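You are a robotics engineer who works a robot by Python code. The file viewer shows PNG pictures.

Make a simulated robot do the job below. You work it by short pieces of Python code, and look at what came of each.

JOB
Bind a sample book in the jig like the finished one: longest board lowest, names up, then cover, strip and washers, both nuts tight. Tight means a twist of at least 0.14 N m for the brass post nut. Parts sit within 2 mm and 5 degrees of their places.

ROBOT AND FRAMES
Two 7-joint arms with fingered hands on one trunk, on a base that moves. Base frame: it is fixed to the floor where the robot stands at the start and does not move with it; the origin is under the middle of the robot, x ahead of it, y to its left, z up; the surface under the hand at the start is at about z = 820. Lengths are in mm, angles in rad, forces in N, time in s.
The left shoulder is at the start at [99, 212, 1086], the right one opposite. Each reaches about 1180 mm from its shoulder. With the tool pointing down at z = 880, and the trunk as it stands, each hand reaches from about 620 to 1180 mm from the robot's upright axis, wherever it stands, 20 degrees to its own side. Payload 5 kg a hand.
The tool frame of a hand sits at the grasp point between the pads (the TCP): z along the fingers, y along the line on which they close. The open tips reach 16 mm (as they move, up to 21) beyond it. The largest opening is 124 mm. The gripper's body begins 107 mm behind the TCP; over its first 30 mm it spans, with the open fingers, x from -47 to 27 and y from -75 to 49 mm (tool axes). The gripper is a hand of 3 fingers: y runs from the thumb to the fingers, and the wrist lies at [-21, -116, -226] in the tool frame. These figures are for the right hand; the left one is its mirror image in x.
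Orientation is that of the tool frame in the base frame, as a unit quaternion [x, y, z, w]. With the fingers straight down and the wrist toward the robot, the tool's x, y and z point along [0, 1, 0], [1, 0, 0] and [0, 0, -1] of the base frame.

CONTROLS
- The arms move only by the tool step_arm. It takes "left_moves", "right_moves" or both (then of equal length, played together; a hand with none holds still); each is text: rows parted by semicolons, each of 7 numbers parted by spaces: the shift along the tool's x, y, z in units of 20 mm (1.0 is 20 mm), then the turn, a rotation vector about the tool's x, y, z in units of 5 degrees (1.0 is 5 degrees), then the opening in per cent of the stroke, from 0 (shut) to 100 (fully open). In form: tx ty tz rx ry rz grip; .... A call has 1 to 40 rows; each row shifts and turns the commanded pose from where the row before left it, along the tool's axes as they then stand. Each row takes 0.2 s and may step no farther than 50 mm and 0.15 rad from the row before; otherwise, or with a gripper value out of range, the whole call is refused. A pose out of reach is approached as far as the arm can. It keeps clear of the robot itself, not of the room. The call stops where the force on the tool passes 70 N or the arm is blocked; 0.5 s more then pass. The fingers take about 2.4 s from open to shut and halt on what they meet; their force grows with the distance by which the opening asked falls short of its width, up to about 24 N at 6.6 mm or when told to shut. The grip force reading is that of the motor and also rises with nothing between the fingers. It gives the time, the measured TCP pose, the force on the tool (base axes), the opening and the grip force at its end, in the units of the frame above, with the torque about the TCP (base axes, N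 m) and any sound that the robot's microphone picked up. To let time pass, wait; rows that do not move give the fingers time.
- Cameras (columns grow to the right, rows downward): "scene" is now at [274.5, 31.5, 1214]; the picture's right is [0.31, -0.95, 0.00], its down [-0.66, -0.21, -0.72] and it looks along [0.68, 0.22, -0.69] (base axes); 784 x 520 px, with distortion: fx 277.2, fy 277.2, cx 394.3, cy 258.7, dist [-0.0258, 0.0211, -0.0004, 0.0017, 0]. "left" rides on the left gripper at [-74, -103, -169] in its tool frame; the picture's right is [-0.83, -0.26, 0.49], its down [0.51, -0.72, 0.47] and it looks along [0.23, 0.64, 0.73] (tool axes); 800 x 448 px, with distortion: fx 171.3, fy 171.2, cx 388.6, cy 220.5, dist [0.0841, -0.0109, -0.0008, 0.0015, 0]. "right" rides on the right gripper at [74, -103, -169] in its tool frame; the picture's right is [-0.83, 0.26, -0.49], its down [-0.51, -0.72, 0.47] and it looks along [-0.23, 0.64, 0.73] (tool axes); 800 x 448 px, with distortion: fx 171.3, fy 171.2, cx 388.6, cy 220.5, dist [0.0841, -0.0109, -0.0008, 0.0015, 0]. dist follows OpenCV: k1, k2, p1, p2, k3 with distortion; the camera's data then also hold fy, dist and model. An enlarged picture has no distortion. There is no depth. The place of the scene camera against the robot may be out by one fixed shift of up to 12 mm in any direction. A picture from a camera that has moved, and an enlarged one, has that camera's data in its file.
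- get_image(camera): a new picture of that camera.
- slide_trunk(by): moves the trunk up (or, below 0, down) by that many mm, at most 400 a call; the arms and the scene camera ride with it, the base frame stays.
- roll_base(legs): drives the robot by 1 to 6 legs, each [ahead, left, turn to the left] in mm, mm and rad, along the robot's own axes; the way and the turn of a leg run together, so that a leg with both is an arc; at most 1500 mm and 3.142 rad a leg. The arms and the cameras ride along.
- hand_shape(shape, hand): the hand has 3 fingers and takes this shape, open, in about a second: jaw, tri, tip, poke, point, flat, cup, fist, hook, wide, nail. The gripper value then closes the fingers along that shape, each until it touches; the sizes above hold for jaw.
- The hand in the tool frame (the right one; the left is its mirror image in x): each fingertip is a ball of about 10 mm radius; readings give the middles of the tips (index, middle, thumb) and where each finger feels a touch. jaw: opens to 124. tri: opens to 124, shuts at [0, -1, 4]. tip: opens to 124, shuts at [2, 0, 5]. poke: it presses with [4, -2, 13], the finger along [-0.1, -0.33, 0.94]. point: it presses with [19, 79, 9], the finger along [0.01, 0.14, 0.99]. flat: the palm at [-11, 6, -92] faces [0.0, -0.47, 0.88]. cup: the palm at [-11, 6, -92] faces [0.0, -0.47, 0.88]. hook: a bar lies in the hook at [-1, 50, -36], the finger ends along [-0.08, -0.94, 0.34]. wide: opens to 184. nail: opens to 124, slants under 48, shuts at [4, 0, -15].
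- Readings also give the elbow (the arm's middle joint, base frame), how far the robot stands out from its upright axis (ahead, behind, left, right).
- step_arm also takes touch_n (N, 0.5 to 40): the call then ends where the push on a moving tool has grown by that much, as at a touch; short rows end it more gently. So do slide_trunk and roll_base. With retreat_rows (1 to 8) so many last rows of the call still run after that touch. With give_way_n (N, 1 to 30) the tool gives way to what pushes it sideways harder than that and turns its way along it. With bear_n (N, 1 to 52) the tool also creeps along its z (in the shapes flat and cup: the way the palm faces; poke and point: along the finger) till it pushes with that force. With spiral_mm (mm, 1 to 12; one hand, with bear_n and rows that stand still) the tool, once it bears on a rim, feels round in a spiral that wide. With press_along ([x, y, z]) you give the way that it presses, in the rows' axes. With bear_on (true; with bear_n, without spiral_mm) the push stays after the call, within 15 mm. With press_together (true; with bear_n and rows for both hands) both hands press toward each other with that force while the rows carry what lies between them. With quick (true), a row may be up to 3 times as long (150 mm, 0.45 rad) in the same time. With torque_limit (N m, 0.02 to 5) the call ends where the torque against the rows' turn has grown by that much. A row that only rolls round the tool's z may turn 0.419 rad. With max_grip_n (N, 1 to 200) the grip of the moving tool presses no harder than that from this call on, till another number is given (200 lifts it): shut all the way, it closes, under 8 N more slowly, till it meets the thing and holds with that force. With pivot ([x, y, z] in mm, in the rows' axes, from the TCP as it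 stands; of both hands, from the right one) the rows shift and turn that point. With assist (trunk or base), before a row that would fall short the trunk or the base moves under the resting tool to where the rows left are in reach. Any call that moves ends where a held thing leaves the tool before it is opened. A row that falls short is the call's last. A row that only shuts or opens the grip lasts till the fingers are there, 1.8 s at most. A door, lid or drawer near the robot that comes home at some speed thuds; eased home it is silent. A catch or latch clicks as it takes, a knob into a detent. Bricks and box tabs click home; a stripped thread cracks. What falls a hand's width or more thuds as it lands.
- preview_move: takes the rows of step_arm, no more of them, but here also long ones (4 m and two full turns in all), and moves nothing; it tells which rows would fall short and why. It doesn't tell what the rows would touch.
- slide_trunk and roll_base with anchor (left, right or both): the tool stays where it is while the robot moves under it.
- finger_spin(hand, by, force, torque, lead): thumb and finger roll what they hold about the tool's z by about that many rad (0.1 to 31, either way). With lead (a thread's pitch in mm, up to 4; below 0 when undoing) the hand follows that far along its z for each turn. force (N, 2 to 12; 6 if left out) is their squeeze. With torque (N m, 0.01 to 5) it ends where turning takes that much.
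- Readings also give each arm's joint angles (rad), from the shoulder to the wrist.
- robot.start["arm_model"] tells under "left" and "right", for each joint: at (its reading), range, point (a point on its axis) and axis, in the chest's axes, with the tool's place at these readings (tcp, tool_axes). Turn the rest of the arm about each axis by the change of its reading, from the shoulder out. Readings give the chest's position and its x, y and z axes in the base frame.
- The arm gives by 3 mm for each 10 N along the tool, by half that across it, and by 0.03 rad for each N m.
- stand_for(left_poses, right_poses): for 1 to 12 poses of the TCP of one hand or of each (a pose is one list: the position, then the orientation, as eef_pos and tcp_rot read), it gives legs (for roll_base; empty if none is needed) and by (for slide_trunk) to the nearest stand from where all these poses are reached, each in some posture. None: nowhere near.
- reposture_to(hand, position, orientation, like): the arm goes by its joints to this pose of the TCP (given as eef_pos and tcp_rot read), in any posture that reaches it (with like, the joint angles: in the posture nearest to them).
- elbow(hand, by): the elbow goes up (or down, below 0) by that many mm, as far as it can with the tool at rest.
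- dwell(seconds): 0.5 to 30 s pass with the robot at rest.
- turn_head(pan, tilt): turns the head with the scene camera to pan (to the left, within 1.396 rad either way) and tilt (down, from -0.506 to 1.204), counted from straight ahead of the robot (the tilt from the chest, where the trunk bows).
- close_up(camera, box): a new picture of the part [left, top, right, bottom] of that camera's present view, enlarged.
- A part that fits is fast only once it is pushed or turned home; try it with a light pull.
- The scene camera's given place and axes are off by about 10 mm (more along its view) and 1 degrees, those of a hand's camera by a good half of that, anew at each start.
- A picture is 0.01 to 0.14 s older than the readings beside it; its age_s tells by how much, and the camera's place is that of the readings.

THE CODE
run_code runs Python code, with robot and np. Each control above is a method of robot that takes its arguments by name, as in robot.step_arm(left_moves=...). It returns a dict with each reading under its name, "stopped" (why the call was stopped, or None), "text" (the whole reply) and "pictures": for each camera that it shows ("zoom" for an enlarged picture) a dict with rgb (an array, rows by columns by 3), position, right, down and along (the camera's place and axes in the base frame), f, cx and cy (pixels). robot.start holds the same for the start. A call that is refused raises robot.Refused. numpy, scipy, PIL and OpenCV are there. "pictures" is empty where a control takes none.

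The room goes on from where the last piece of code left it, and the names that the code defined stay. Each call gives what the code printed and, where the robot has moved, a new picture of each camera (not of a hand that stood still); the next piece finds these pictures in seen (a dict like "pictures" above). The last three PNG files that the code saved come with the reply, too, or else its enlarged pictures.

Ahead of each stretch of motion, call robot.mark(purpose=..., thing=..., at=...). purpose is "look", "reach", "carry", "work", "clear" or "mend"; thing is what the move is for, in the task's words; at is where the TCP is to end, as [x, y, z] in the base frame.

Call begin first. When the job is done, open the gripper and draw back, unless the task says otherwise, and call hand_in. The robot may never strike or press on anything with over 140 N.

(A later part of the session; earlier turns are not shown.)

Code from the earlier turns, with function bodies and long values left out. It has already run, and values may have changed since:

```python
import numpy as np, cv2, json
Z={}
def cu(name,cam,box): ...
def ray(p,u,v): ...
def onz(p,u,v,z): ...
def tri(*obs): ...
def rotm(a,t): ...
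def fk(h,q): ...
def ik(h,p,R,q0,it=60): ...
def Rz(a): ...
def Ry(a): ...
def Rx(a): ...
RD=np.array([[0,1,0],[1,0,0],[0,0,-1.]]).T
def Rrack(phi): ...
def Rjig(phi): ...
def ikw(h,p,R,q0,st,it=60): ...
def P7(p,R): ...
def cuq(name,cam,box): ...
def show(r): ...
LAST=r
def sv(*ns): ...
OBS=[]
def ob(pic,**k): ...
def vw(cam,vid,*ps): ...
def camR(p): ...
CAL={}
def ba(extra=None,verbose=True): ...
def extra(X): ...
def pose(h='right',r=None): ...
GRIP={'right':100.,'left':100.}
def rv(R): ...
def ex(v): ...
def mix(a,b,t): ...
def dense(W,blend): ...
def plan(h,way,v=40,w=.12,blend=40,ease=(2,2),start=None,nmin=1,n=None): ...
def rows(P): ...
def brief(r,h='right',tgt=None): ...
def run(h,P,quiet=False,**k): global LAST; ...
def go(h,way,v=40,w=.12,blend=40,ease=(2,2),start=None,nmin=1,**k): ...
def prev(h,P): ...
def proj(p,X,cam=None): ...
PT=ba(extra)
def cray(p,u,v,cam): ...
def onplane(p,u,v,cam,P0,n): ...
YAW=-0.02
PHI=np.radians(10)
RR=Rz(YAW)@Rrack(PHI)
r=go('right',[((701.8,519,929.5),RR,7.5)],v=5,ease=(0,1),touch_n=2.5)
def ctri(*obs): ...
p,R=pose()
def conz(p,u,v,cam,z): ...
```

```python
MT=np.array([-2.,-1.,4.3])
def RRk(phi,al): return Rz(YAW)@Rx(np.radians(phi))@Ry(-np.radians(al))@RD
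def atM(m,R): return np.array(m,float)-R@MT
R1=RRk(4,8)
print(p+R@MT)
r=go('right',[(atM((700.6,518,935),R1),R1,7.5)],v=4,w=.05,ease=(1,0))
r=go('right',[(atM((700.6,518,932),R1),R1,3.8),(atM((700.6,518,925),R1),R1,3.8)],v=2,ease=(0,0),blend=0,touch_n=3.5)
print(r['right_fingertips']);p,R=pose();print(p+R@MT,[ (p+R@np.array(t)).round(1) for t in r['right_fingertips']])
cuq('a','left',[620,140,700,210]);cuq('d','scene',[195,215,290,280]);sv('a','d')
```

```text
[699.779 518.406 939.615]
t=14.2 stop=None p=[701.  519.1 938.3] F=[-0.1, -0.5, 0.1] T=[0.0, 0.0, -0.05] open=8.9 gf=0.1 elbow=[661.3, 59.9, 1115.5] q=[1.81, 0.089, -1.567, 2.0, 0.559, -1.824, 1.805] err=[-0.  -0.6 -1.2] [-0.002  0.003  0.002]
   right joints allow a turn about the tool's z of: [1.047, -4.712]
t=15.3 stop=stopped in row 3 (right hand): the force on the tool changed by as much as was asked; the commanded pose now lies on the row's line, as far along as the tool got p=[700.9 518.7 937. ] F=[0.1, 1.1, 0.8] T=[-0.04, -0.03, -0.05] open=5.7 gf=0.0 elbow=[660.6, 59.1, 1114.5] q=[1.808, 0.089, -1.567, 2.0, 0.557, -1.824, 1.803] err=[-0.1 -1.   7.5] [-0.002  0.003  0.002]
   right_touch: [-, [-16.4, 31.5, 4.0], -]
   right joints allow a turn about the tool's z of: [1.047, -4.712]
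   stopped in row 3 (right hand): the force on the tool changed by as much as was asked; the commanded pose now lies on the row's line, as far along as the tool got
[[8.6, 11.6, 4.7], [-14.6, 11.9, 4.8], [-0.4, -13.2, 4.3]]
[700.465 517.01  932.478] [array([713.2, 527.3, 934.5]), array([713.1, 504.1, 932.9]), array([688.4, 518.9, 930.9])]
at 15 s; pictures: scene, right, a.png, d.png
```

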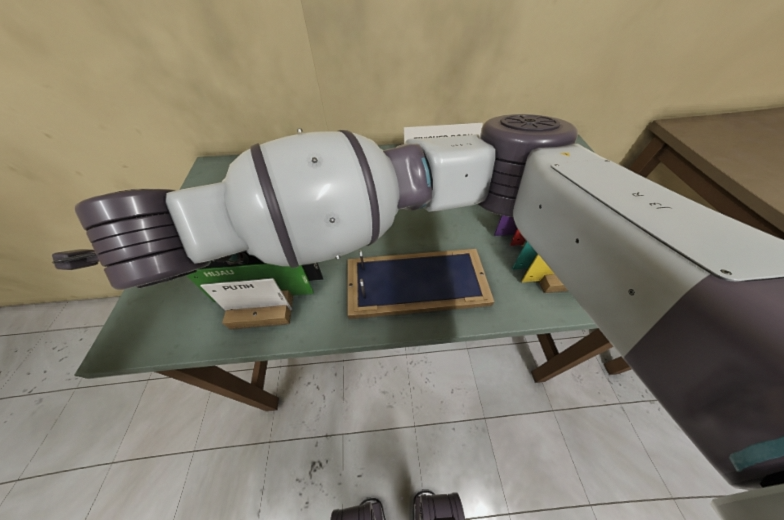

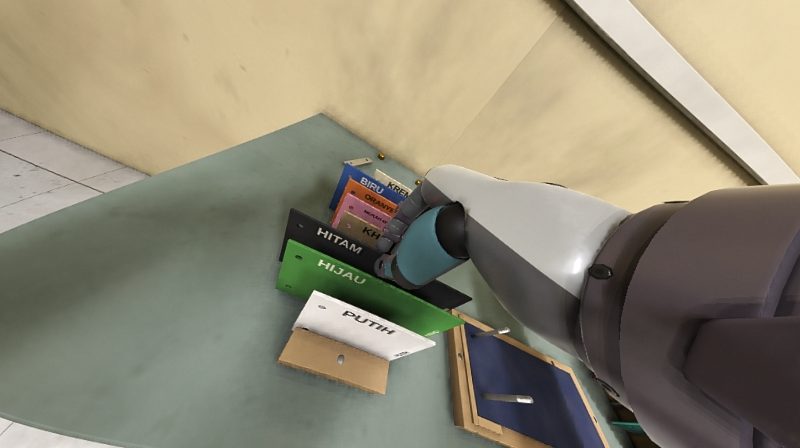

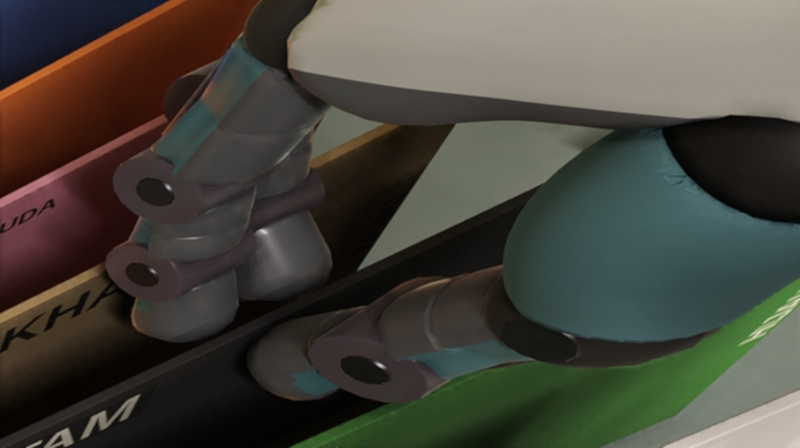

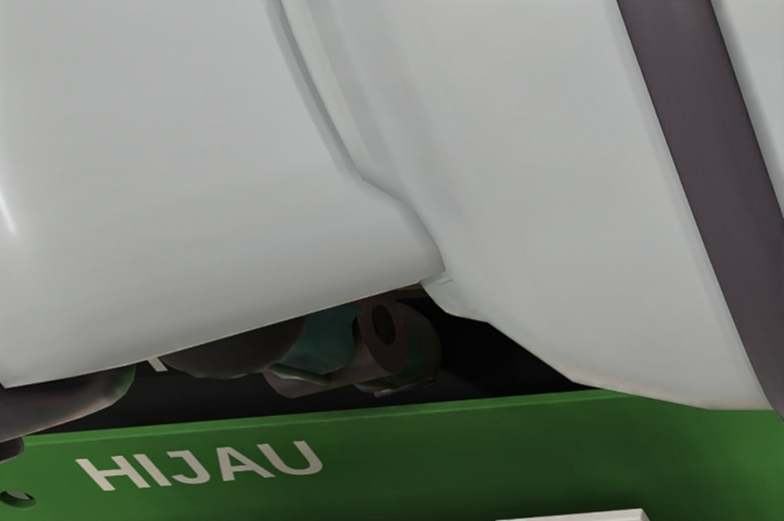

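```python
def tips(r=None):
    r=r or LAST;p,R=pose('right',r);print('tips',r['right_fingertips'],[ (p+R@np.array(t)).round(1) for t in r['right_fingertips']])
r=robot.step_arm(right_moves='; '.join(['0 -0.05 0 0 0 0 3.8']*3+['0 0 0 0 0 0 3.8']*3),bear_n=3.5);LAST=r;brief(r);tips()
cuq('a','left',[620,140,700,210]);cuq('d','scene',[175,235,330,330]);sv('a','d')
```

```text
t=16.9 stop=None p=[698.  519.9 934.4] F=[-1.4, -1.0, 1.4] T=[-0.04, -0.03, -0.05] open=5.3 gf=0.1 elbow=[659.4, 58.5, 1113.9] q=[1.803, 0.087, -1.571, 2.0, 0.55, -1.827, 1.806]
   left_mean force: [-0.31, 0.04, 0.0]
   right_mean force: [-1.17, -0.44, 2.0]
   right_touch: [-, [-15.6, 34.8, 1.7], -]
   right joints allow a turn about the tool's z of: [1.047, -4.712]
tips [[8.6, 11.6, 4.7], [-15.2, 11.1, 4.7], [-0.4, -13.2, 4.3]] [array([710.3, 528.4, 932. ]), array([709.4, 504.7, 930.3]), array([685.5, 520.2, 928.3])]
at 17 s; pictures: scene, a.png, d.png
```

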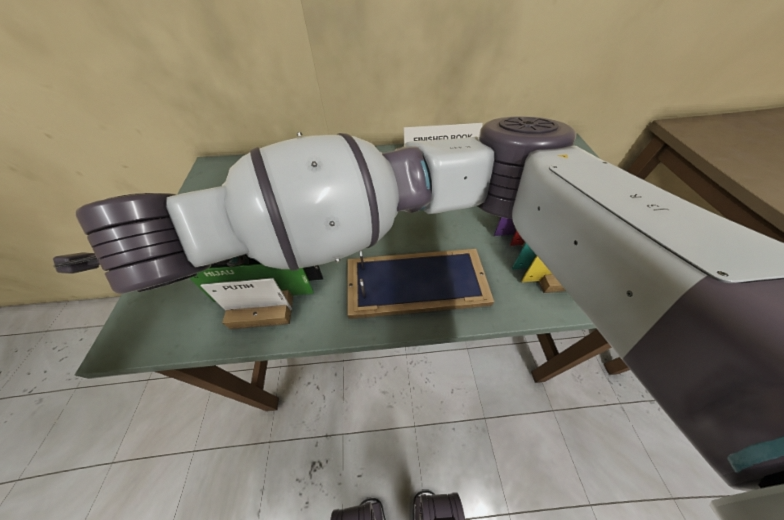

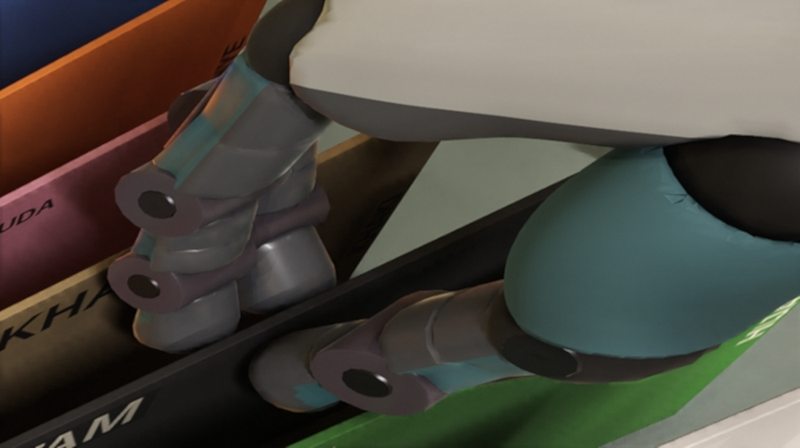

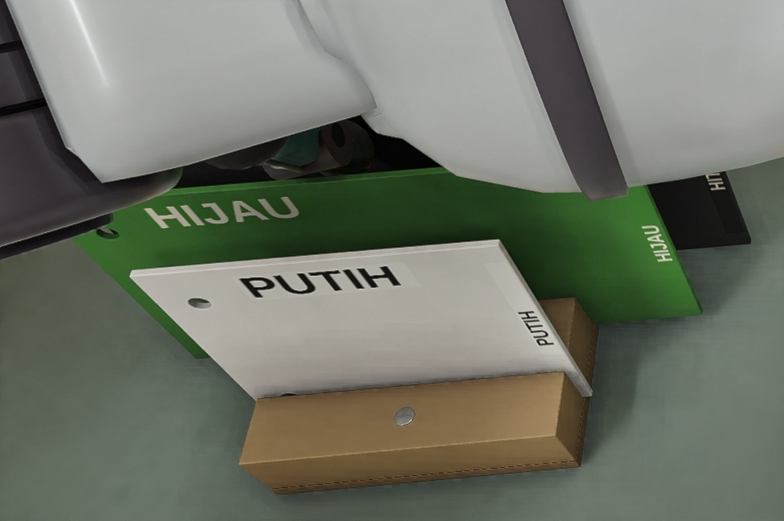

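```python
r=robot.step_arm(right_moves='; '.join(['0 -0.0625 0 0 0 0 3.8']*2+['0 0 0 0 0 0 3.8']*3),bear_n=3.5);LAST=r;brief(r);tips()
cuq('a','left',[620,140,700,210]);sv('a')
```

```text
t=18.2 stop=None p=[695.4 519.9 932.9] F=[-0.9, -0.1, 2.2] T=[-0.04, -0.06, -0.02] open=5.9 gf=0.1 elbow=[660.6, 60.1, 1110.4] q=[1.799, 0.086, -1.574, 2.004, 0.546, -1.831, 1.81]
   left_mean force: [0.0, 0.05, 0.2]
   right_mean force: [-1.15, 0.7, 1.89]
   right_touch: [-, [-17.6, 38.3, 0.6], -]
   right joints allow a turn about the tool's z of: [1.047, -4.712]
tips [[8.6, 11.6, 4.7], [-15.9, 13.4, 4.5], [-0.4, -13.2, 4.3]] [array([707.7, 528.5, 930.5]), array([709. , 504. , 929.2]), array([682.9, 520.1, 926.8])]
at 18 s; pictures: scene, a.png
```

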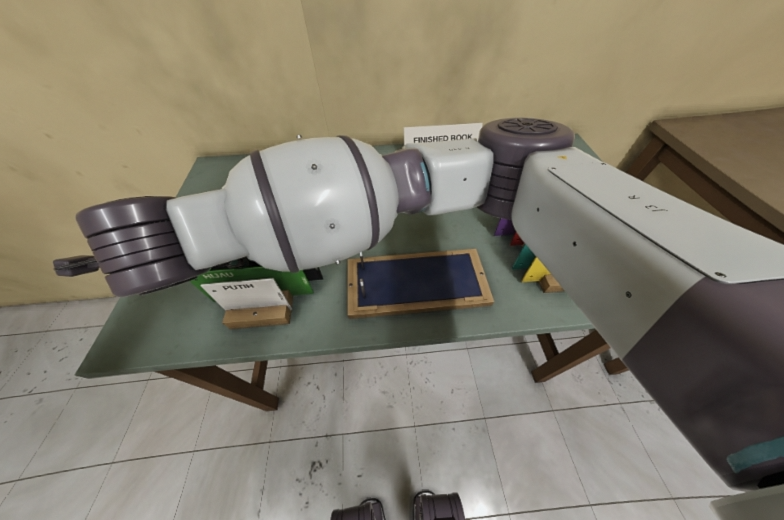

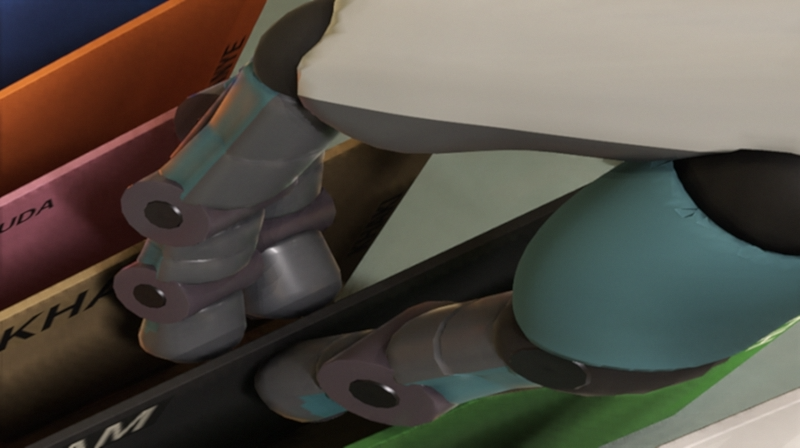

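```python
r=robot.step_arm(right_moves='0 0 0 0 0 0 0; 0 0 0 0 0 0 0');LAST=r;GRIP['right']=0;brief(r);tips()
cuq('a','left',[620,140,700,210]);cuq('b','right',[320,200,453,300]);sv('a','b')
```

```text
t=19.4 stop=None p=[695.3 520.  931.6] F=[-1.2, -0.7, 0.1] T=[0.01, 0.02, 0.01] open=0.0 gf=23.9 elbow=[662.3, 60.4, 1111.6] q=[1.798, 0.086, -1.574, 2.004, 0.548, -1.827, 1.808]
   left_mean force: [-0.1, 0.08, 0.01]
   right_mean force: [-0.28, -0.19, 0.86]
   right_touch: [[8.4, 2.6, 4.3], [-16.1, 2.0, 3.9], [-0.2, -2.1, 3.9]]
   right joints allow a turn about the tool's z of: [1.047, -4.712]
tips [[8.3, 7.6, 5.3], [-16.5, 9.3, 5.2], [-0.5, -9.1, 2.7]] [array([703.7, 528.4, 928. ]), array([704.9, 503.6, 926.6]), array([686.7, 519.9, 927.7])]
at 19 s; pictures: scene, right, a.png, b.png
```

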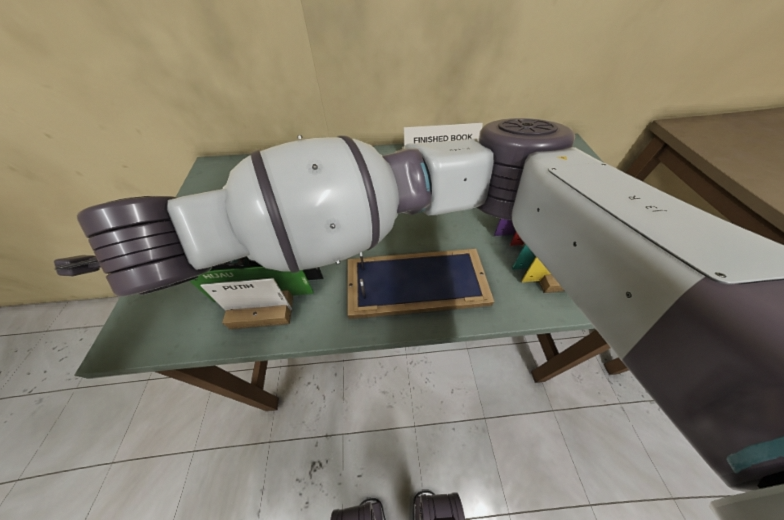

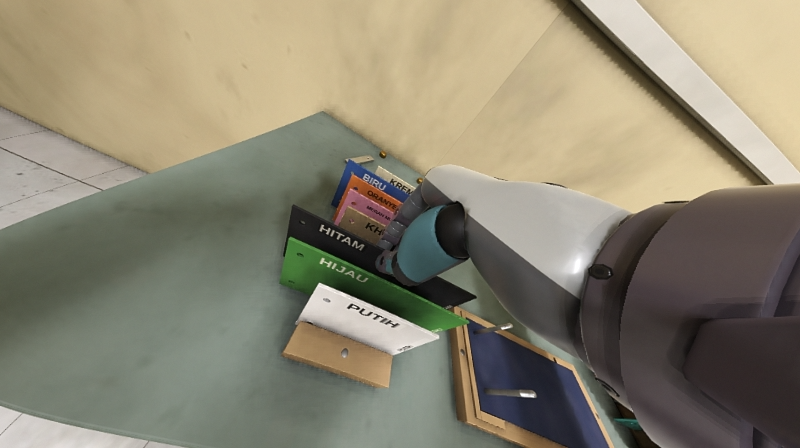

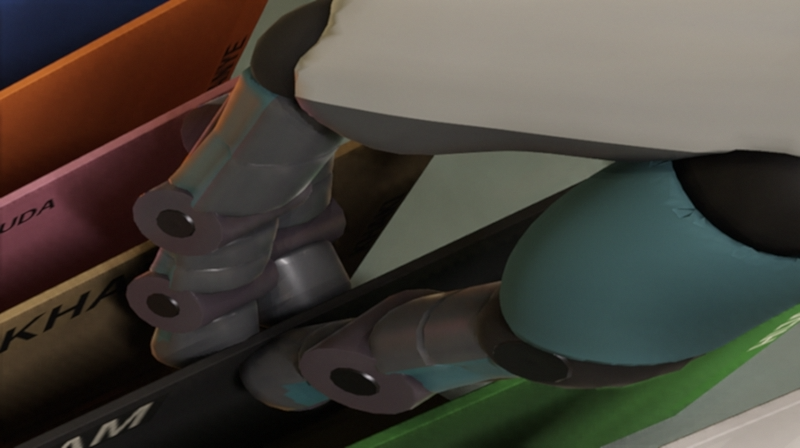

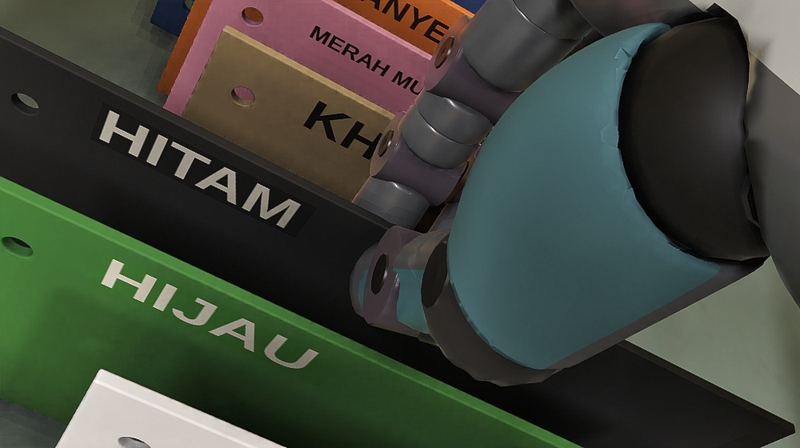

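```python
robot.mark(purpose='carry',thing='longest board (HITAM)',at=[715,195,925])
p,R=pose()
r=go('right',[((699,520,950),R),((700,520,1062),R)],v=22,blend=10,ease=(4,2));tips()
cuq('b','right',[270,190,500,330]);sv('b')
```

```text
t=21.6 stop=None p=[ 700.9  520.6 1063. ] F=[-0.4, 0.1, -0.9] T=[0.01, 0.01, -0.02] open=0.0 gf=24.3 elbow=[671.0, 58.5, 1274.0] q=[2.145, 0.082, -1.56, 2.012, 0.901, -1.768, 1.901] err=[0.9 0.6 1. ] [0. 0. 0.]
   right_touch: [[7.7, 1.3, 3.0], [-16.1, 0.7, 3.7], [-0.3, -1.4, 4.1]]
   right joints allow a turn about the tool's z of: [1.222, -4.712]
tips [[8.3, 7.6, 5.3], [-16.2, 7.9, 4.5], [-0.5, -9.1, 2.7]] [array([ 709.3,  529. , 1059.4]), array([ 709.1,  504.5, 1058.5]), array([ 692.3,  520.5, 1059.1])]
at 22 s; pictures: scene, right, b.png
```

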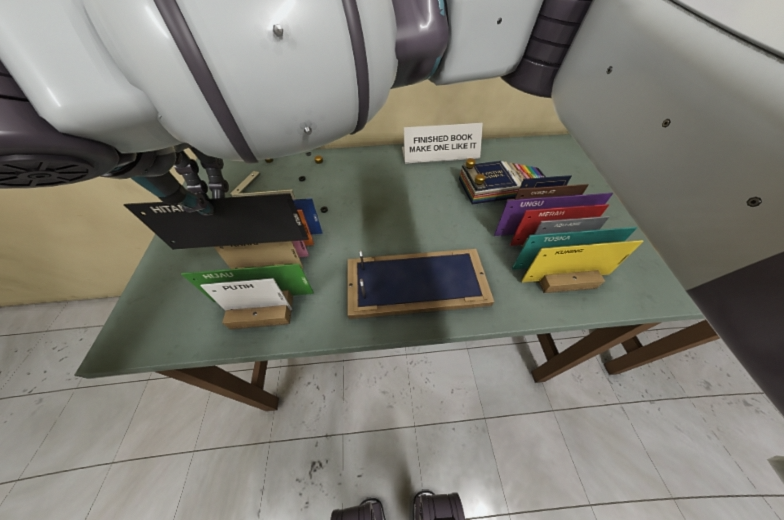

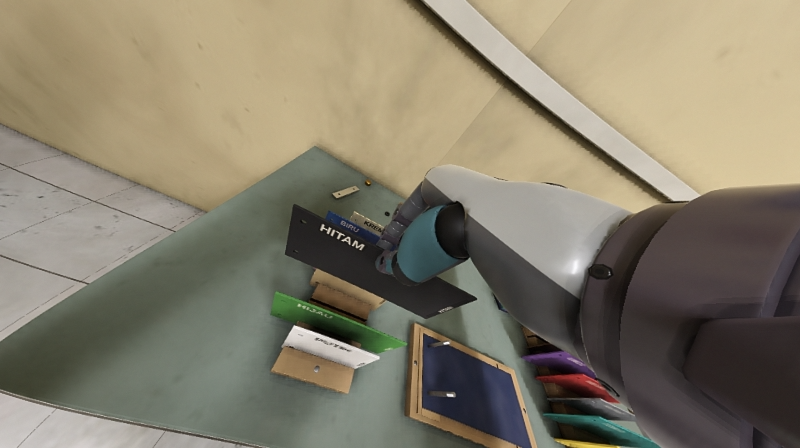

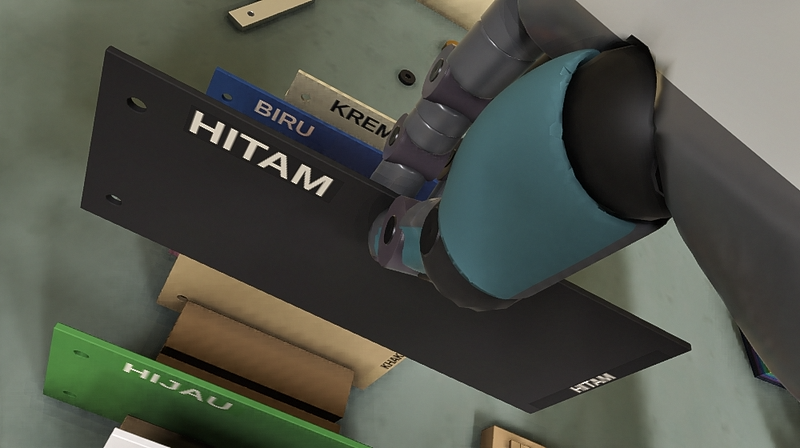

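```python
cuq('a','scene',[115,170,315,270]);cuq('s4_right','scene',[490,170,650,300]);cuq('r4_jig','right',[400,310,660,448]);sv('a','s4_right','r4_jig')
```

```text
at 22 s; pictures: a.png, s4_right.png, r4_jig.png
```

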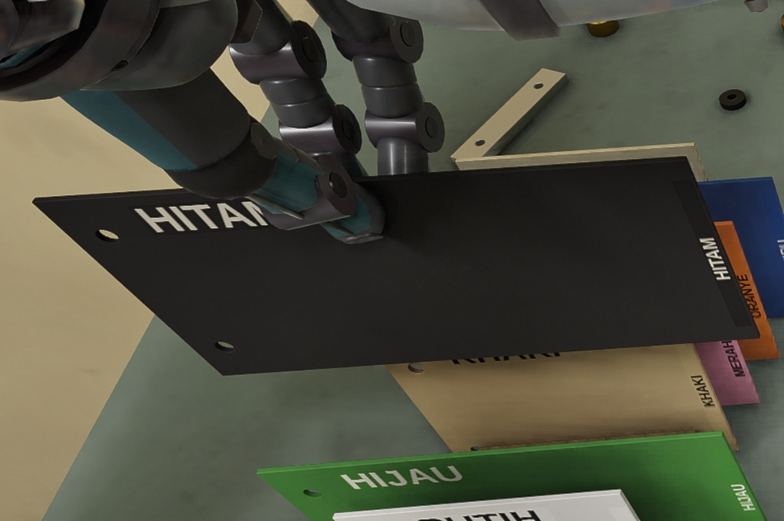

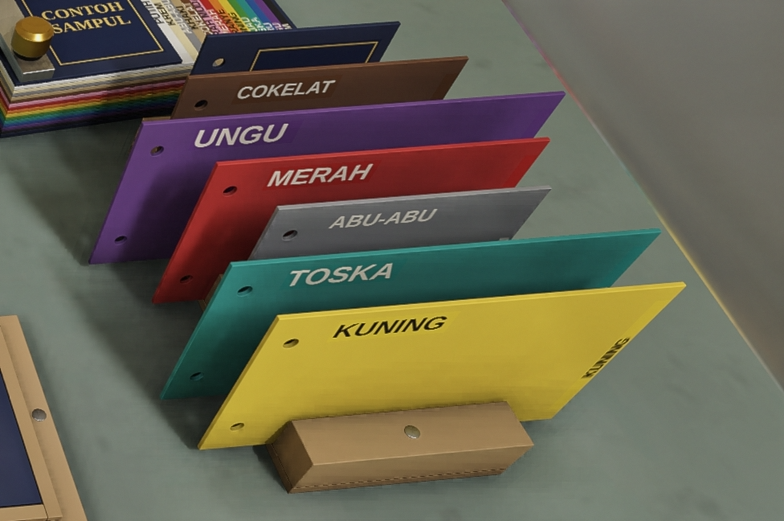

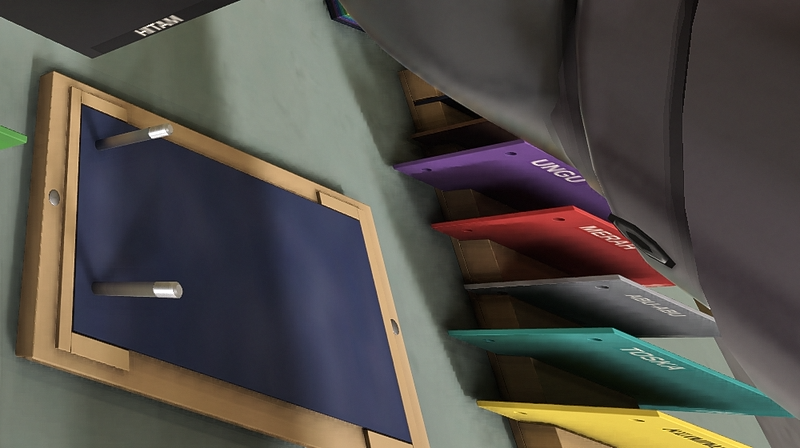

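```python
Z['s4_b']=Z['a'];Z['r4_b']=Z['b']
vw('scene','s2','s4_right','s4_b');vw('right','r4','r4_jig','r4_b')
ob('s4_right',kuningR=(685,283),toskaR=(660,229),abuR=(551,187),merahR=(549,138),unguR=(564,92),cokelatR=(467,56),coverR=(400,22))
ob('r4_jig',pN=(177,290),pF=(168,129),scrL=(53.5,198),scrR=(395,326),jigFL=(54,71),jigFR=(369,207),toskaL=(612,329),abuL=(618,276),merahL=(575,208),kuningL=(655,411))
ob('s4_b',b4TL=(33,202),b4BL=(225,376),b4BR=(759,337),b4TR=(686,160),b4h1=(107,234),b4h2=(224,345.5))
ob('r4_b',b4TL=(106,49),b4BL=(80,207),b4BR=(532,412),b4TR=(691,350),b4h1=(136.5,104),b4h2=(113.5,199))
PT=ba(extra)
p,R=pose()
for k in PT:
    if k.startswith('b4'): print(k,PT[k].round(1),(R.T@(PT[k]-p)).round(1))
d=lambda a,b:np.linalg.norm(PT[a]-PT[b]).round(1)
print(d('b4h1','b4h2'),d('b4TL','b4BL'),d('b4TR','b4BR'),d('b4TL','b4TR'),d('b4BL','b4BR'),d('pN','pF'))
for n in ['hitam','ungu','biru','toska','hijau','kuning','oranye','merah','pink','cokelat','khaki','abu','krem','putih','cover']: print(n,((PT[n+'L']+PT[n+'R'])/2).round(1),d(n+'L',n+'R'),round((PT[n+'L'][0]-PT[n+'R'][0])/d(n+'L',n+'R'),3))
for k in ['pN','pF','scrL','scrR']:print(k,PT[k].round(1))
```

```text
rms 0.7044348902249145
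[[-1.4 -1.2  5.7  5.5  1.  13.5]
 [ 3.1 -0.1 -0.7  1.7  5.1  0.8]
 [ 0.8 -1.  -6.3 -3.8 -6.2  5. ]] [ 0.  -2.7  0.8]
[('r2_left', 'jigFL', array([-1.1,  3.8]))]
b4BL [706.9 640.2 954.3] [111.8 -12.1 116.3]
b4BR [696.8 391.8 959.3] [-135.8  -14.7   93.2]
b4TL [ 706.3  640.8 1064.4] [120.1   2.3   7.5]
b4TR [ 696.3  392.5 1066.9] [-127.5   -0.5  -13.2]
b4h1 [ 705.4  626.8 1045.9] [104.8  -0.7  24.7]
b4h2 [705.6 626.4 976.1] [ 99.5 -10.1  93.6]
69.7 110.1 107.6 248.5 248.7 69.8
hitam [701.  516.8 936.1] 247.9 0.02
ungu [ 773.7 -140.9  936.3] 238.3 0.022
biru [836.6 514.1 936.3] 228.9 0.018
Traceback (most recent call last):
  File "code29", line 14, in <module>
    for n in ['hitam','ungu','biru','toska','hijau','kuning','oranye','merah','pink','cokelat','khaki','abu','krem','putih','cover']: print(n,((PT[n+'L']+PT[n+'R'])/2).round(1),d(n+'L',n+'R'),round((PT[n+'L'][0]-PT[n+'R'][0])/d(n+'L',n+'R'),3))
                                                                                                                                                          ~~^^^^^^^
KeyError: 'toskaR'
at 22 s; pictures: none, as the robot has not moved
```

```python
def frame(u,v):
    u=u/np.linalg.norm(u);v=v-u*(u@v);v/=np.linalg.norm(v);return np.array([u,v,np.cross(u,v)]).T
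# board frame: origin midway between the holes on the name face, u along the length, v from top hole to bottom hole, w = into the board
T=lambda k:R.T@(PT[k]-p)
Bt=frame(T('b4TR')+T('b4BR')-T('b4TL')-T('b4BL'),T('b4BL')+T('b4BR')-T('b4TL')-T('b4TR'));bt=(T('b4h1')+T('b4h2'))/2
PM=(PT['pN']+PT['pF'])/2
e=PT['pN']-PT['pF'];e[2]=0;e/=np.linalg.norm(e);JF=frame(np.cross([0,0,1],e),e)
print(PM,JF.T,Bt.T,bt)
def toolfor(bt,Bt,h,Bw=None):
    Rt=(JF if Bw is None else Bw)@Bt.T;return PM+[0,0,h]-Rt@bt,Rt
Bs=rotm([1,0,0],-np.radians(3))@Bt; bs=rotm([1,0,0],-np.radians(3))@bt
print(Bs.T)
pj,Rj=toolfor(bs,Bs,22);print(pj,Rj.T)
P=plan('right',[(pj+[0,90,100],Rj),(pj+[0,0,35],Rj),(pj,Rj)],v=35,w=.11,blend=40,ease=(3,3));print(len(P));prev('right',P)
def lowest(P,bt,Bt,Lb):
    for x in P:
        c=np.array([x[0]+x[1]@(bt+Bt@[a,b,0]) for a in(-14,Lb-14) for b in(-55,55)]);print(c[1].round(),c[3].round(),c[0].round())
lowest(P[::2],bt,Bt,248)
```

```text
[662.922 302.819 910.781] [[-0.02 -1.    0.  ]
 [-1.    0.02  0.  ]
 [-0.    0.   -1.  ]] [[-0.996 -0.011 -0.088]
 [-0.086 -0.131  0.988]
 [-0.022  0.991  0.13 ]] [102.113  -5.408  59.162]
[[-0.996 -0.015 -0.087]
 [-0.086 -0.079  0.993]
 [-0.022  0.997  0.078]]
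[711.155 194.977 932.81 ] [[ 0.106  0.994  0.022]
 [ 0.079  0.014 -0.997]
 [-0.991  0.107 -0.078]]
23
every row is in reach
right fingertips at the last pose, as now bent (base frame): [[706.0, 203.0, 924.0], [704.0, 179.0, 923.0], [706.0, 194.0, 941.0]]
[706. 640. 956.] [696. 392. 960.] [ 706.  641. 1066.]
[698. 629. 955.] [689. 381. 958.] [ 706.  630. 1064.]
[680. 603. 954.] [671. 355. 958.] [ 708.  603. 1061.]
[660. 573. 959.] [652. 325. 962.] [ 710.  573. 1057.]
[642. 543. 967.] [635. 295. 970.] [ 711.  542. 1052.]
[628. 513. 979.] [621. 265. 981.] [ 713.  512. 1048.]
[616. 483. 994.] [611. 235. 996.] [ 715.  481. 1044.]
[ 610.  453. 1012.] [ 605.  205. 1012.] [ 716.  450. 1039.]
[ 608.  417. 1026.] [ 603.  169. 1026.] [ 717.  415. 1031.]
[ 608.  360. 1005.] [ 604.  112. 1003.] [718. 358. 999.]
[608. 319. 964.] [604.  71. 963.] [718. 317. 958.]
[608. 318. 939.] [604.  70. 938.] [718. 316. 933.]
at 22 s; pictures: scene
```

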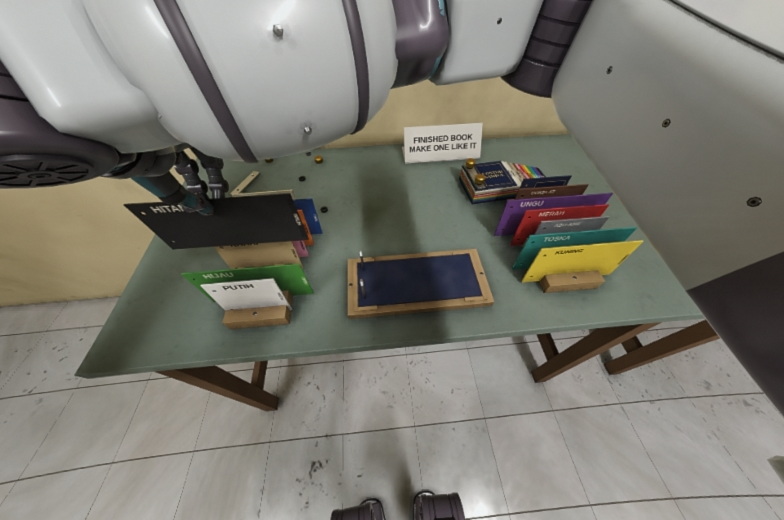

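```python
r=run('right',P);tips()
```

```text
t=26.4 stop=None p=[708.1 193.1 931.6] F=[0.5, 1.0, -0.9] T=[0.02, -0.06, -0.01] open=0.0 gf=23.8 elbow=[614.5, -160.0, 1162.9] q=[1.897, 0.56, -1.682, 1.41, 2.171, -1.831, 0.986] err=[-3.1 -1.9 -1.2] [-0.005 -0.004 -0.009]
   right_touch: [[5.8, 2.1, 4.4], [-16.0, 1.3, 3.4], [-1.8, -1.4, 2.3]]
   right joints allow a turn about the tool's z of: [1.047, -2.269]
tips [[6.2, 7.9, 3.6], [-16.2, 7.7, 3.9], [-1.0, -9.3, 2.7]] [array([705.9, 199.7, 923.5]), array([703. , 177.5, 923.3]), array([704.5, 192.3, 940.6])]
at 26 s; pictures: scene, right
```

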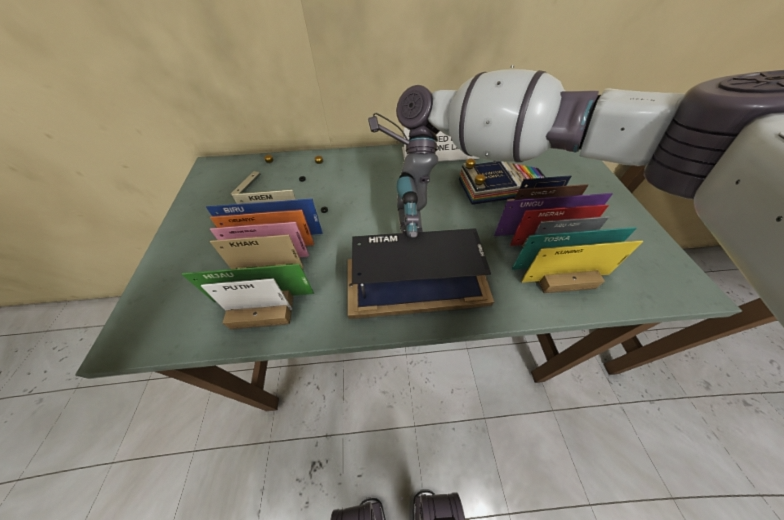

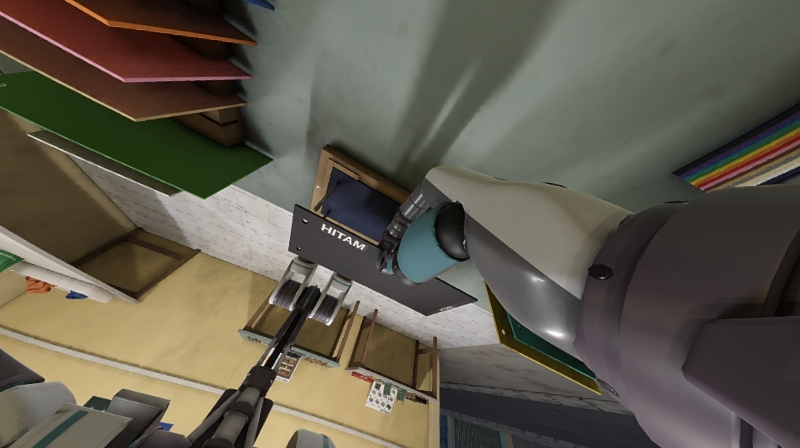

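```python
cuq('a','scene',[340,220,500,320]);cuq('b','right',[270,140,500,330]);cuq('c','scene',[335,230,400,310]);sv('a','b','c')
```

```text
at 26 s; pictures: a.png, b.png, c.png
```

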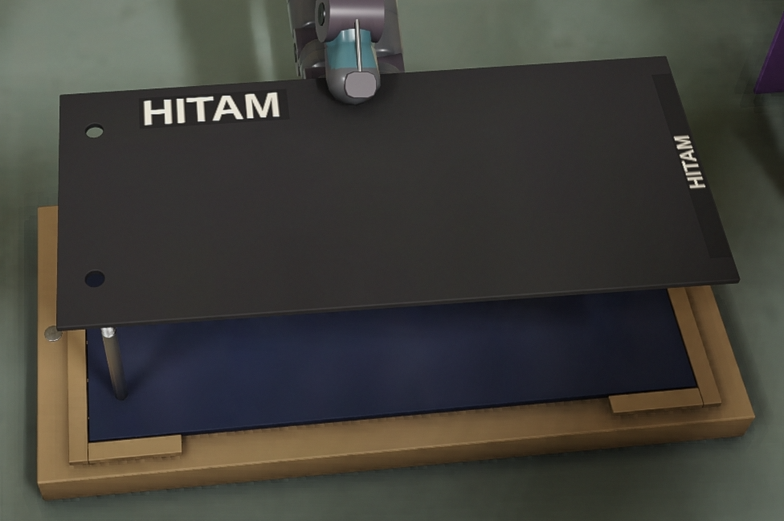

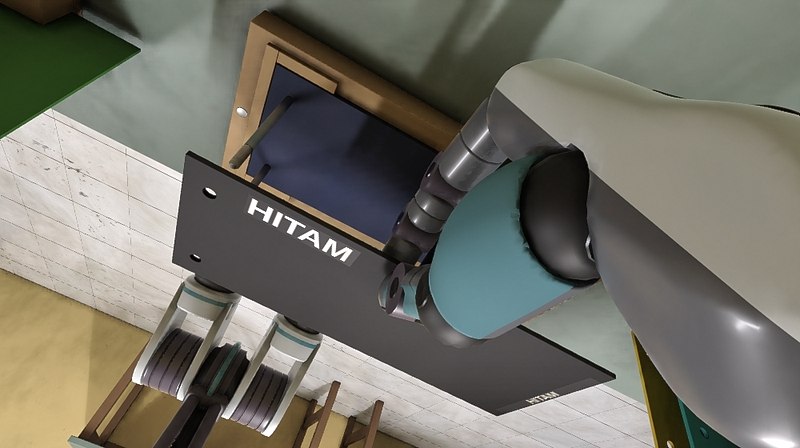

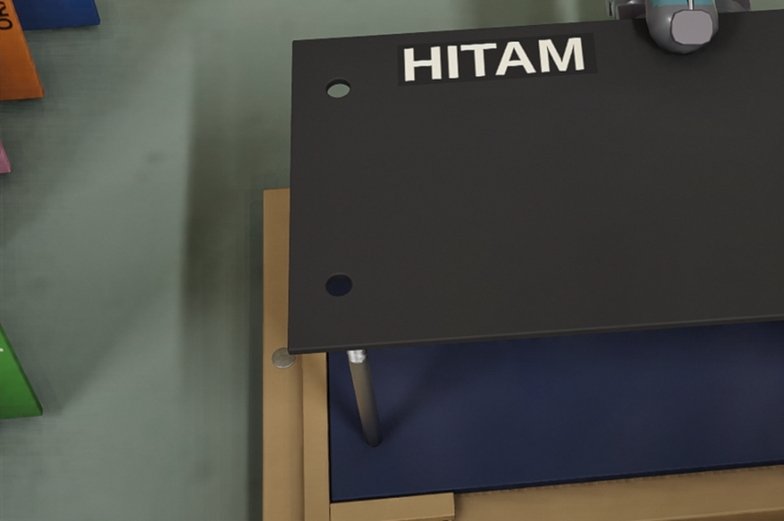

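```python
Z['s5_a']=Z['a'];Z['s5_c']=Z['c'];Z['r5_b']=Z['b']
cuq('r5_c','right',[280,175,360,260]);cuq('r5_d','right',[280,140,380,215]);sv('r5_c','r5_d')
print(Z['s5_a']['position'],Z['s2_jig']['position'],Z['s5_a']['along'],Z['s2_jig']['along'])
```

```text
[ 349.8  269.3 1353.3] [ 350.1  269.2 1352.4] [ 0.579 -0.06  -0.813] [ 0.579 -0.06  -0.813]
at 26 s; pictures: r5_c.png, r5_d.png
```

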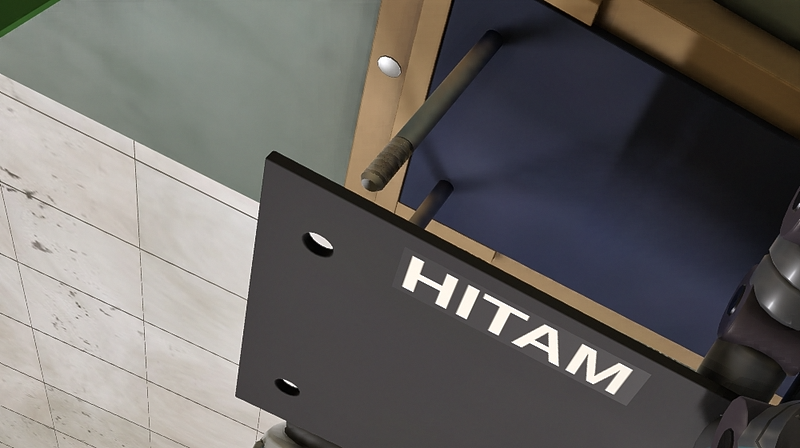

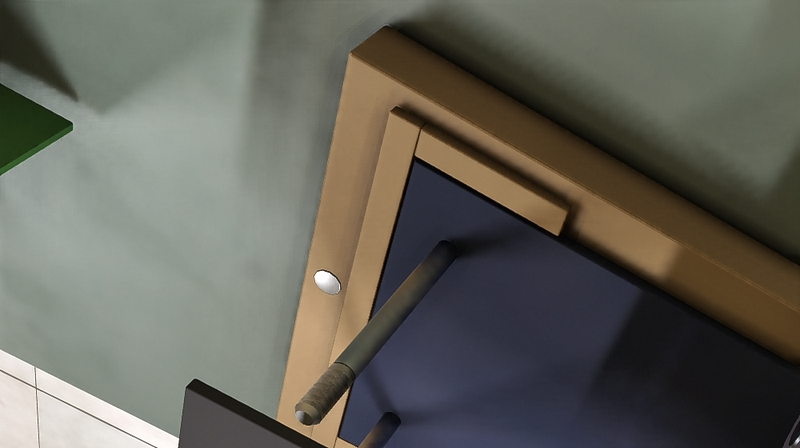

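```python
vw('scene','s5','s5_a','s5_c');vw('right','r5','r5_b','r5_c','r5_d')
ob('r5_d',pF=(303,417),scrL=(327,282),jigFL=(351,54),hijauR=(72,126))
ob('r5_c',b5h1=(318.5,244.5),b5h2=(287.5,387),b5TL=(266,158),b5BL=(235,397))
ob('r5_b',b5BR=(496,415),b5TR=(615,378))
ob('s5_c',b5h1=(338.5,88),b5h2=(338.5,285),b5TL=(293,41),b5BL=(288,348),scrL=(283.5,357.5),jigFL=(264,190))
ob('s5_a',b5BR=(740,278),b5TR=(666,56))
print(proj(Z['r5_d'],[PT['pF'],PT['scrL'],PT['jigFL']],'right'),proj(Z['s5_c'],[PT['scrL'],PT['jigFL']],'scene'))
PT=ba(extra);print({k:v.round(1) for k,v in CAL['v'].items()})
p,R=pose()
for k in PT:
    if k.startswith('b5'): print(k,PT[k].round(1),(R.T@(PT[k]-p)).round(1))
print(d('b5h1','b5h2'),d('b5TL','b5BL'),d('b5TR','b5BR'),d('b5TL','b5TR'),d('b5BL','b5BR'),d('pN','pF'))
for k in ['pN','pF','scrL','scrR']:print(k,PT[k].round(1))
```

```text
[[289.005 412.024]
 [314.823 277.289]
 [337.686  42.777]] [[283.186 358.276]
 [264.919 190.333]]
rms 9.736273297130483
[[-0.2  0.4  3.9  4.9 -0.8 11.8]
 [ 2.2  1.4 -2.7  2.3  3.7 -1.6]
 [ 1.8  1.4 -8.6 -5.  -6.8  3.2]] [-0.1 -3.1  1.3]
[('z1', 'hijauR', array([121.3,  67.1])), ('z8', 'hijauR', array([12. ,  2.1])), ('s2_left', 'hijauR', array([86. , -1.3])), ('r2_left', 'jigFL', array([-1.4,  4.5])), ('r3_left', 'hijauR', array([ -1.1, -31.8])), ('l3_hand', 'hijauR', array([-97.4,  -2. ])), ('r5_d', 'hijauR', array([-5.9,  5.7]))]
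{'l0': array([-0.5, -0.2, -0.6,  0.9, -0.2, -0.2]), 'l2': array([ 0.5,  0.3,  0.5, -1.2, -0.2,  0.4]), 'r0': array([ 0.3, -0.1,  0.1,  0.5,  0.8,  0.7]), 'r2': array([ 0. , -0.4,  0.3, -0.8,  0.7,  2.5]), 'r3': array([ 0.1,  0.8,  0.2, -0.4, -0.1, -0.8]), 'r4': array([ 0.2,  0. , -0.3, -0.1,  0.7, -0.4]), 'r5': array([-0.7, -0.3, -0.3,  1. , -2.1, -1.8]), 's0': array([-0.3, -0.1, -0.1,  0.9, -0.4, -0.3]), 's2': array([ 0.1,  0.1,  0.3, -0.7,  0. ,  0.4]), 's5': array([ 0.2,  0.1, -0.1, -0.1,  0.4,  0.1])}
b5BL [606.7 318.5 933.3] [113.1  -9.1 114.7]
b5BR [598.5  70.3 932.4] [-134.5  -10.9   94.3]
b5TL [715.5 314.8 932.8] [121.7   0.4   6.6]
b5TR [707.3  66.1 932.7] [-126.2   -2.2  -13.9]
b5h1 [695.4 301.6 932.8] [106.3  -1.4  25. ]
b5h2 [625.5 304.2 932.8] [101.   -7.2  94.5]
69.9 108.8 108.8 248.8 248.4 69.6
pN [625.5 303.2 911. ]
pF [695.1 302.1 911. ]
scrL [660.8 331.7 839.3]
scrR [655.6  47.3 839.6]
at 26 s; pictures: none, as the robot has not moved
```

```python
OBS[:]=[o for o in OBS if not(o[0]=='r5_d' and o[1]=='hijauR')]
PT=ba(extra);print({k:v.round(1) for k,v in CAL['v'].items()})
for k in PT:
    if k.startswith('b5'): print(k,PT[k].round(1),(R.T@(PT[k]-p)).round(1))
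print(d('b5h1','b5h2'),d('b5TL','b5BL'),d('b5TR','b5BR'),d('b5TL','b5TR'),d('b5BL','b5BR'),d('pN','pF'))
for k in ['pN','pF','scrL','scrR']:print(k,PT[k].round(1))
```

```text
rms 0.6804673094092814
[[-0.2  0.3  3.4  5.3  0.3 12.5]
 [ 2.8  1.2 -2.8  2.5  4.5 -0.5]
 [ 1.4  0.6 -8.6 -4.6 -6.5  4.1]] [ 0.1 -2.6  1.1]
[('r2_left', 'jigFL', array([-1. ,  3.9]))]
{'l0': array([-0.5, -0.2, -0.4,  0.9, -0.4, -0.1]), 'l2': array([ 0.5,  0.2,  0.3, -1.2,  0.1,  0.3]), 'r0': array([ 0.3, -0.1,  0.1,  0.5,  1.3,  0.1]), 'r2': array([ 0.2, -0.3,  0.1, -1. ,  1. ,  1.9]), 'r3': array([ 0.1,  0.9,  0.4,  0.1, -0.7, -1.1]), 'r4': array([ 0. , -0.1, -0.3,  0.2,  0.5, -0.8]), 'r5': array([-0.7, -0.3, -0.3,  0.3, -1.8, -0.1]), 's0': array([-0.2, -0. , -0.2,  0.9, -0.6, -0.4]), 's2': array([ 0. , -0. ,  0.3, -0.7,  0. ,  0.4]), 's5': array([ 0.2,  0.1, -0. , -0.1,  0.6,  0.2])}
b5BL [607.3 318.1 932.8] [112.7  -8.5 114.1]
b5BR [598.5  69.5 932.4] [-135.3  -11.    94.2]
b5TL [716.2 314.1 932.5] [121.2   0.8   5.8]
b5TR [707.3  65.2 932.8] [-127.1   -2.3  -14.1]
b5h1 [696.1 301.  932.5] [105.8  -1.   24.2]
b5h2 [626.1 303.7 932.4] [100.6  -6.7  93.8]
70.0 109.0 108.9 249.1 248.8 69.9
pN [625.8 302.7 910.9]
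pF [695.7 301.4 910.9]
scrL [661.3 330.9 839. ]
scrR [655.9  46.4 839.5]
at 26 s; pictures: none, as the robot has not moved
```

```python
PM=(PT['pN']+PT['pF'])/2
JF=Rz(-0.019)@np.array([[0,-1,0],[-1,0,0],[0,0,-1.]]).T
p,R=pose()
bt=(T('b5h1')+T('b5h2'))/2
Bt=frame(T('b5TR')+T('b5BR')-T('b5TL')-T('b5BL'),T('b5BL')+T('b5BR')-T('b5TL')-T('b5TR'))
p1,R1=toolfor(bt,Bt,10);p2,_=toolfor(bt,Bt,-4);print(p,p1,rv(R1@R.T))
r=go('right',[(p1,R1),(p2,R1)],v=4,blend=0,ease=(1,1));tips()
cuq('c','scene',[335,235,400,315]);cuq('b','right',[280,175,360,260]);sv('c','b')
```

```text
[708.1 193.1 931.6] [709.551 193.615 920.071] [-0.     0.     0.017]
t=28.5 stop=None p=[711.  195.  905.7] F=[0.0, 0.2, -1.0] T=[0.01, -0.01, 0.04] open=0.0 gf=23.7 elbow=[615.7, -151.0, 1146.5] q=[1.868, 0.538, -1.686, 1.377, 2.138, -1.827, 0.949] err=[ 1.4  1.4 -0.4] [ 0.001 -0.001  0.005]
   right_touch: [[5.9, 1.6, 4.1], [-16.1, 1.0, 4.4], [-1.3, -1.6, 3.4]]
   right joints allow a turn about the tool's z of: [1.047, -2.094]
tips [[6.2, 7.9, 3.6], [-16.1, 8.9, 4.2], [-1.0, -9.3, 2.7]] [array([708.7, 201.6, 897.6]), array([706.1, 179.5, 896.2]), array([707.5, 194.2, 914.7])]
at 28 s; pictures: scene, right, c.png, b.png
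```

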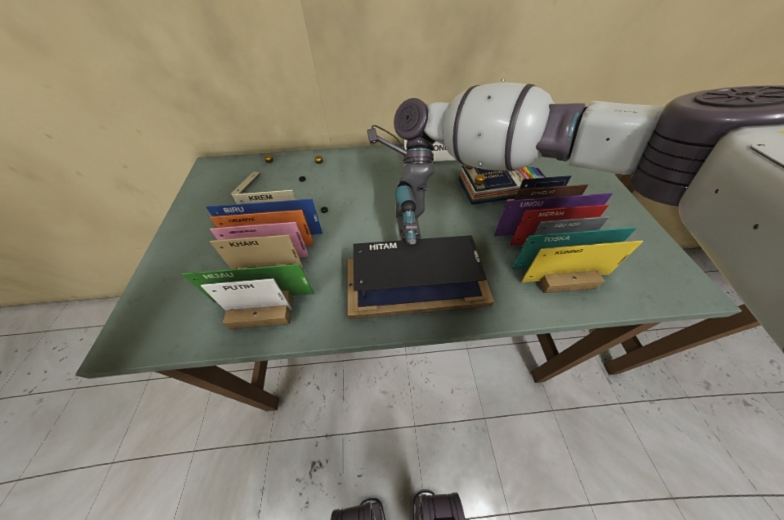

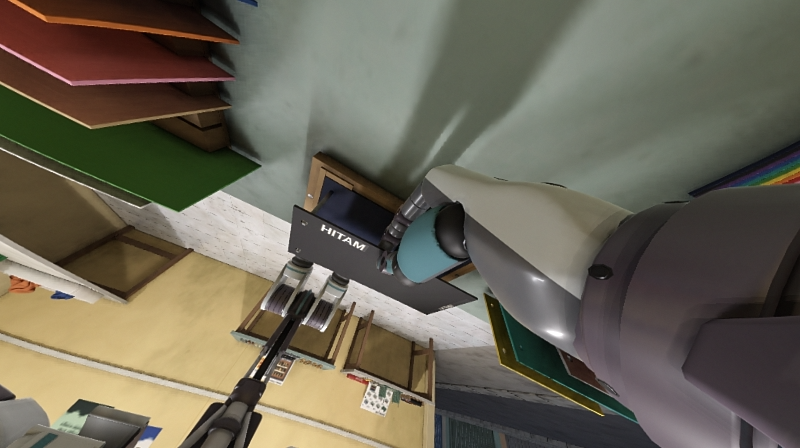

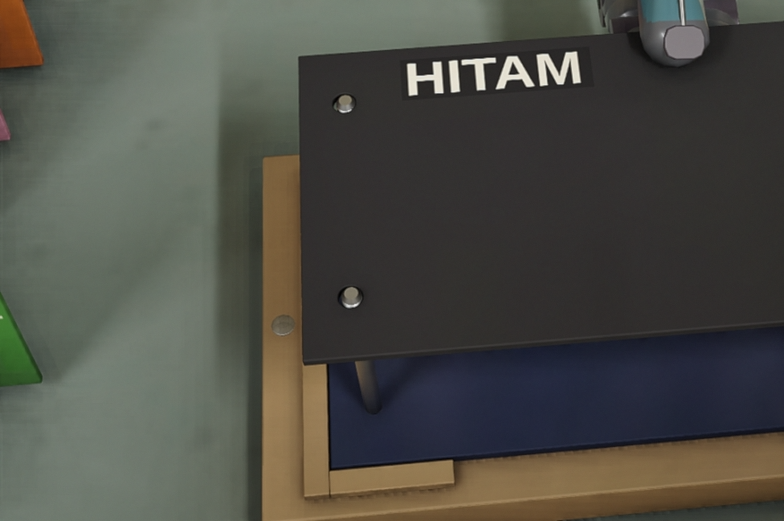

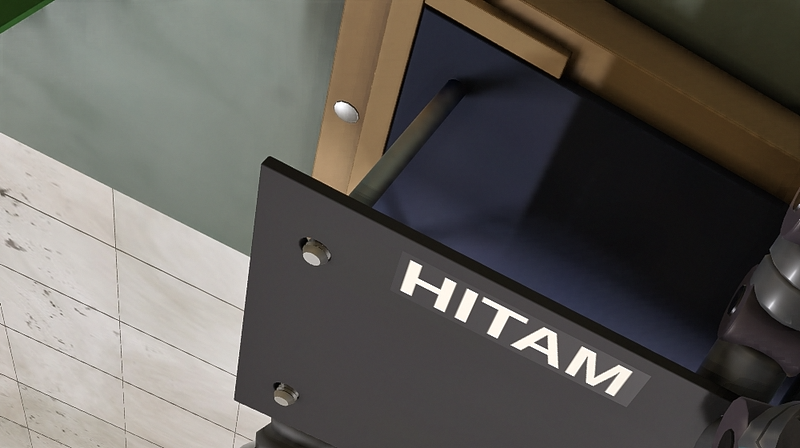

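```python
p,R=pose()
r=go('right',[(p+[-.7,-1,-19],R)],v=5,ease=(1,1),touch_n=4)
robot.mark(purpose='clear',thing='longest board (HITAM)',at=[745,195,895])
p,R=pose()
r=run('right',[(p,R,0),(p+[0,0,1],R,9),(p+[2,0,2],R,9),(p+[7,0,2],R,9),(p+[14,0,3],R,9),(p+[22,0,5],R,9),(p+[30,0,9],R,9),(p+[34,0,14],R,9)]);tips()
cuq('c','scene',[335,220,505,330]);cuq('b','right',[270,140,500,330]);sv('c','b')
```

```text
t=29.9 stop=None p=[710.6 194.3 887.3] F=[-0.4, -0.3, 0.3] T=[0.08, 0.05, 0.02] open=0.2 gf=23.9 elbow=[614.8, -144.6, 1142.7] q=[1.859, 0.531, -1.707, 1.36, 2.131, -1.808, 0.925] err=[0.3 0.3 0.6] [ 0.003 -0.001 -0.001]
   right_touch: [[6.2, 0.4, 3.1], [-17.4, 3.5, 4.5], [-1.3, -0.7, 2.8]]
   right joints allow a turn about the tool's z of: [1.047, -2.094]
t=31.8 stop=None p=[743.6 194.5 900.1] F=[-0.1, -0.5, 0.5] T=[0.03, 0.01, -0.02] open=12.3 gf=0.0 elbow=[626.4, -124.3, 1145.4] q=[1.871, 0.482, -1.689, 1.244, 2.129, -1.868, 0.883] err=[-1.   0.2 -1.2] [-0.002  0.    -0.002]
   right joints allow a turn about the tool's z of: [0.873, -1.92]
tips [[7.9, 14.8, 4.3], [-15.7, 14.9, 4.7], [-2.1, -16.0, 3.5]] [array([741.3, 203. , 885.2]), array([738.7, 179.5, 884.6]), array([738.6, 192.6, 915.7])]
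at 32 s; pictures: scene, right, c.png, b.png
```

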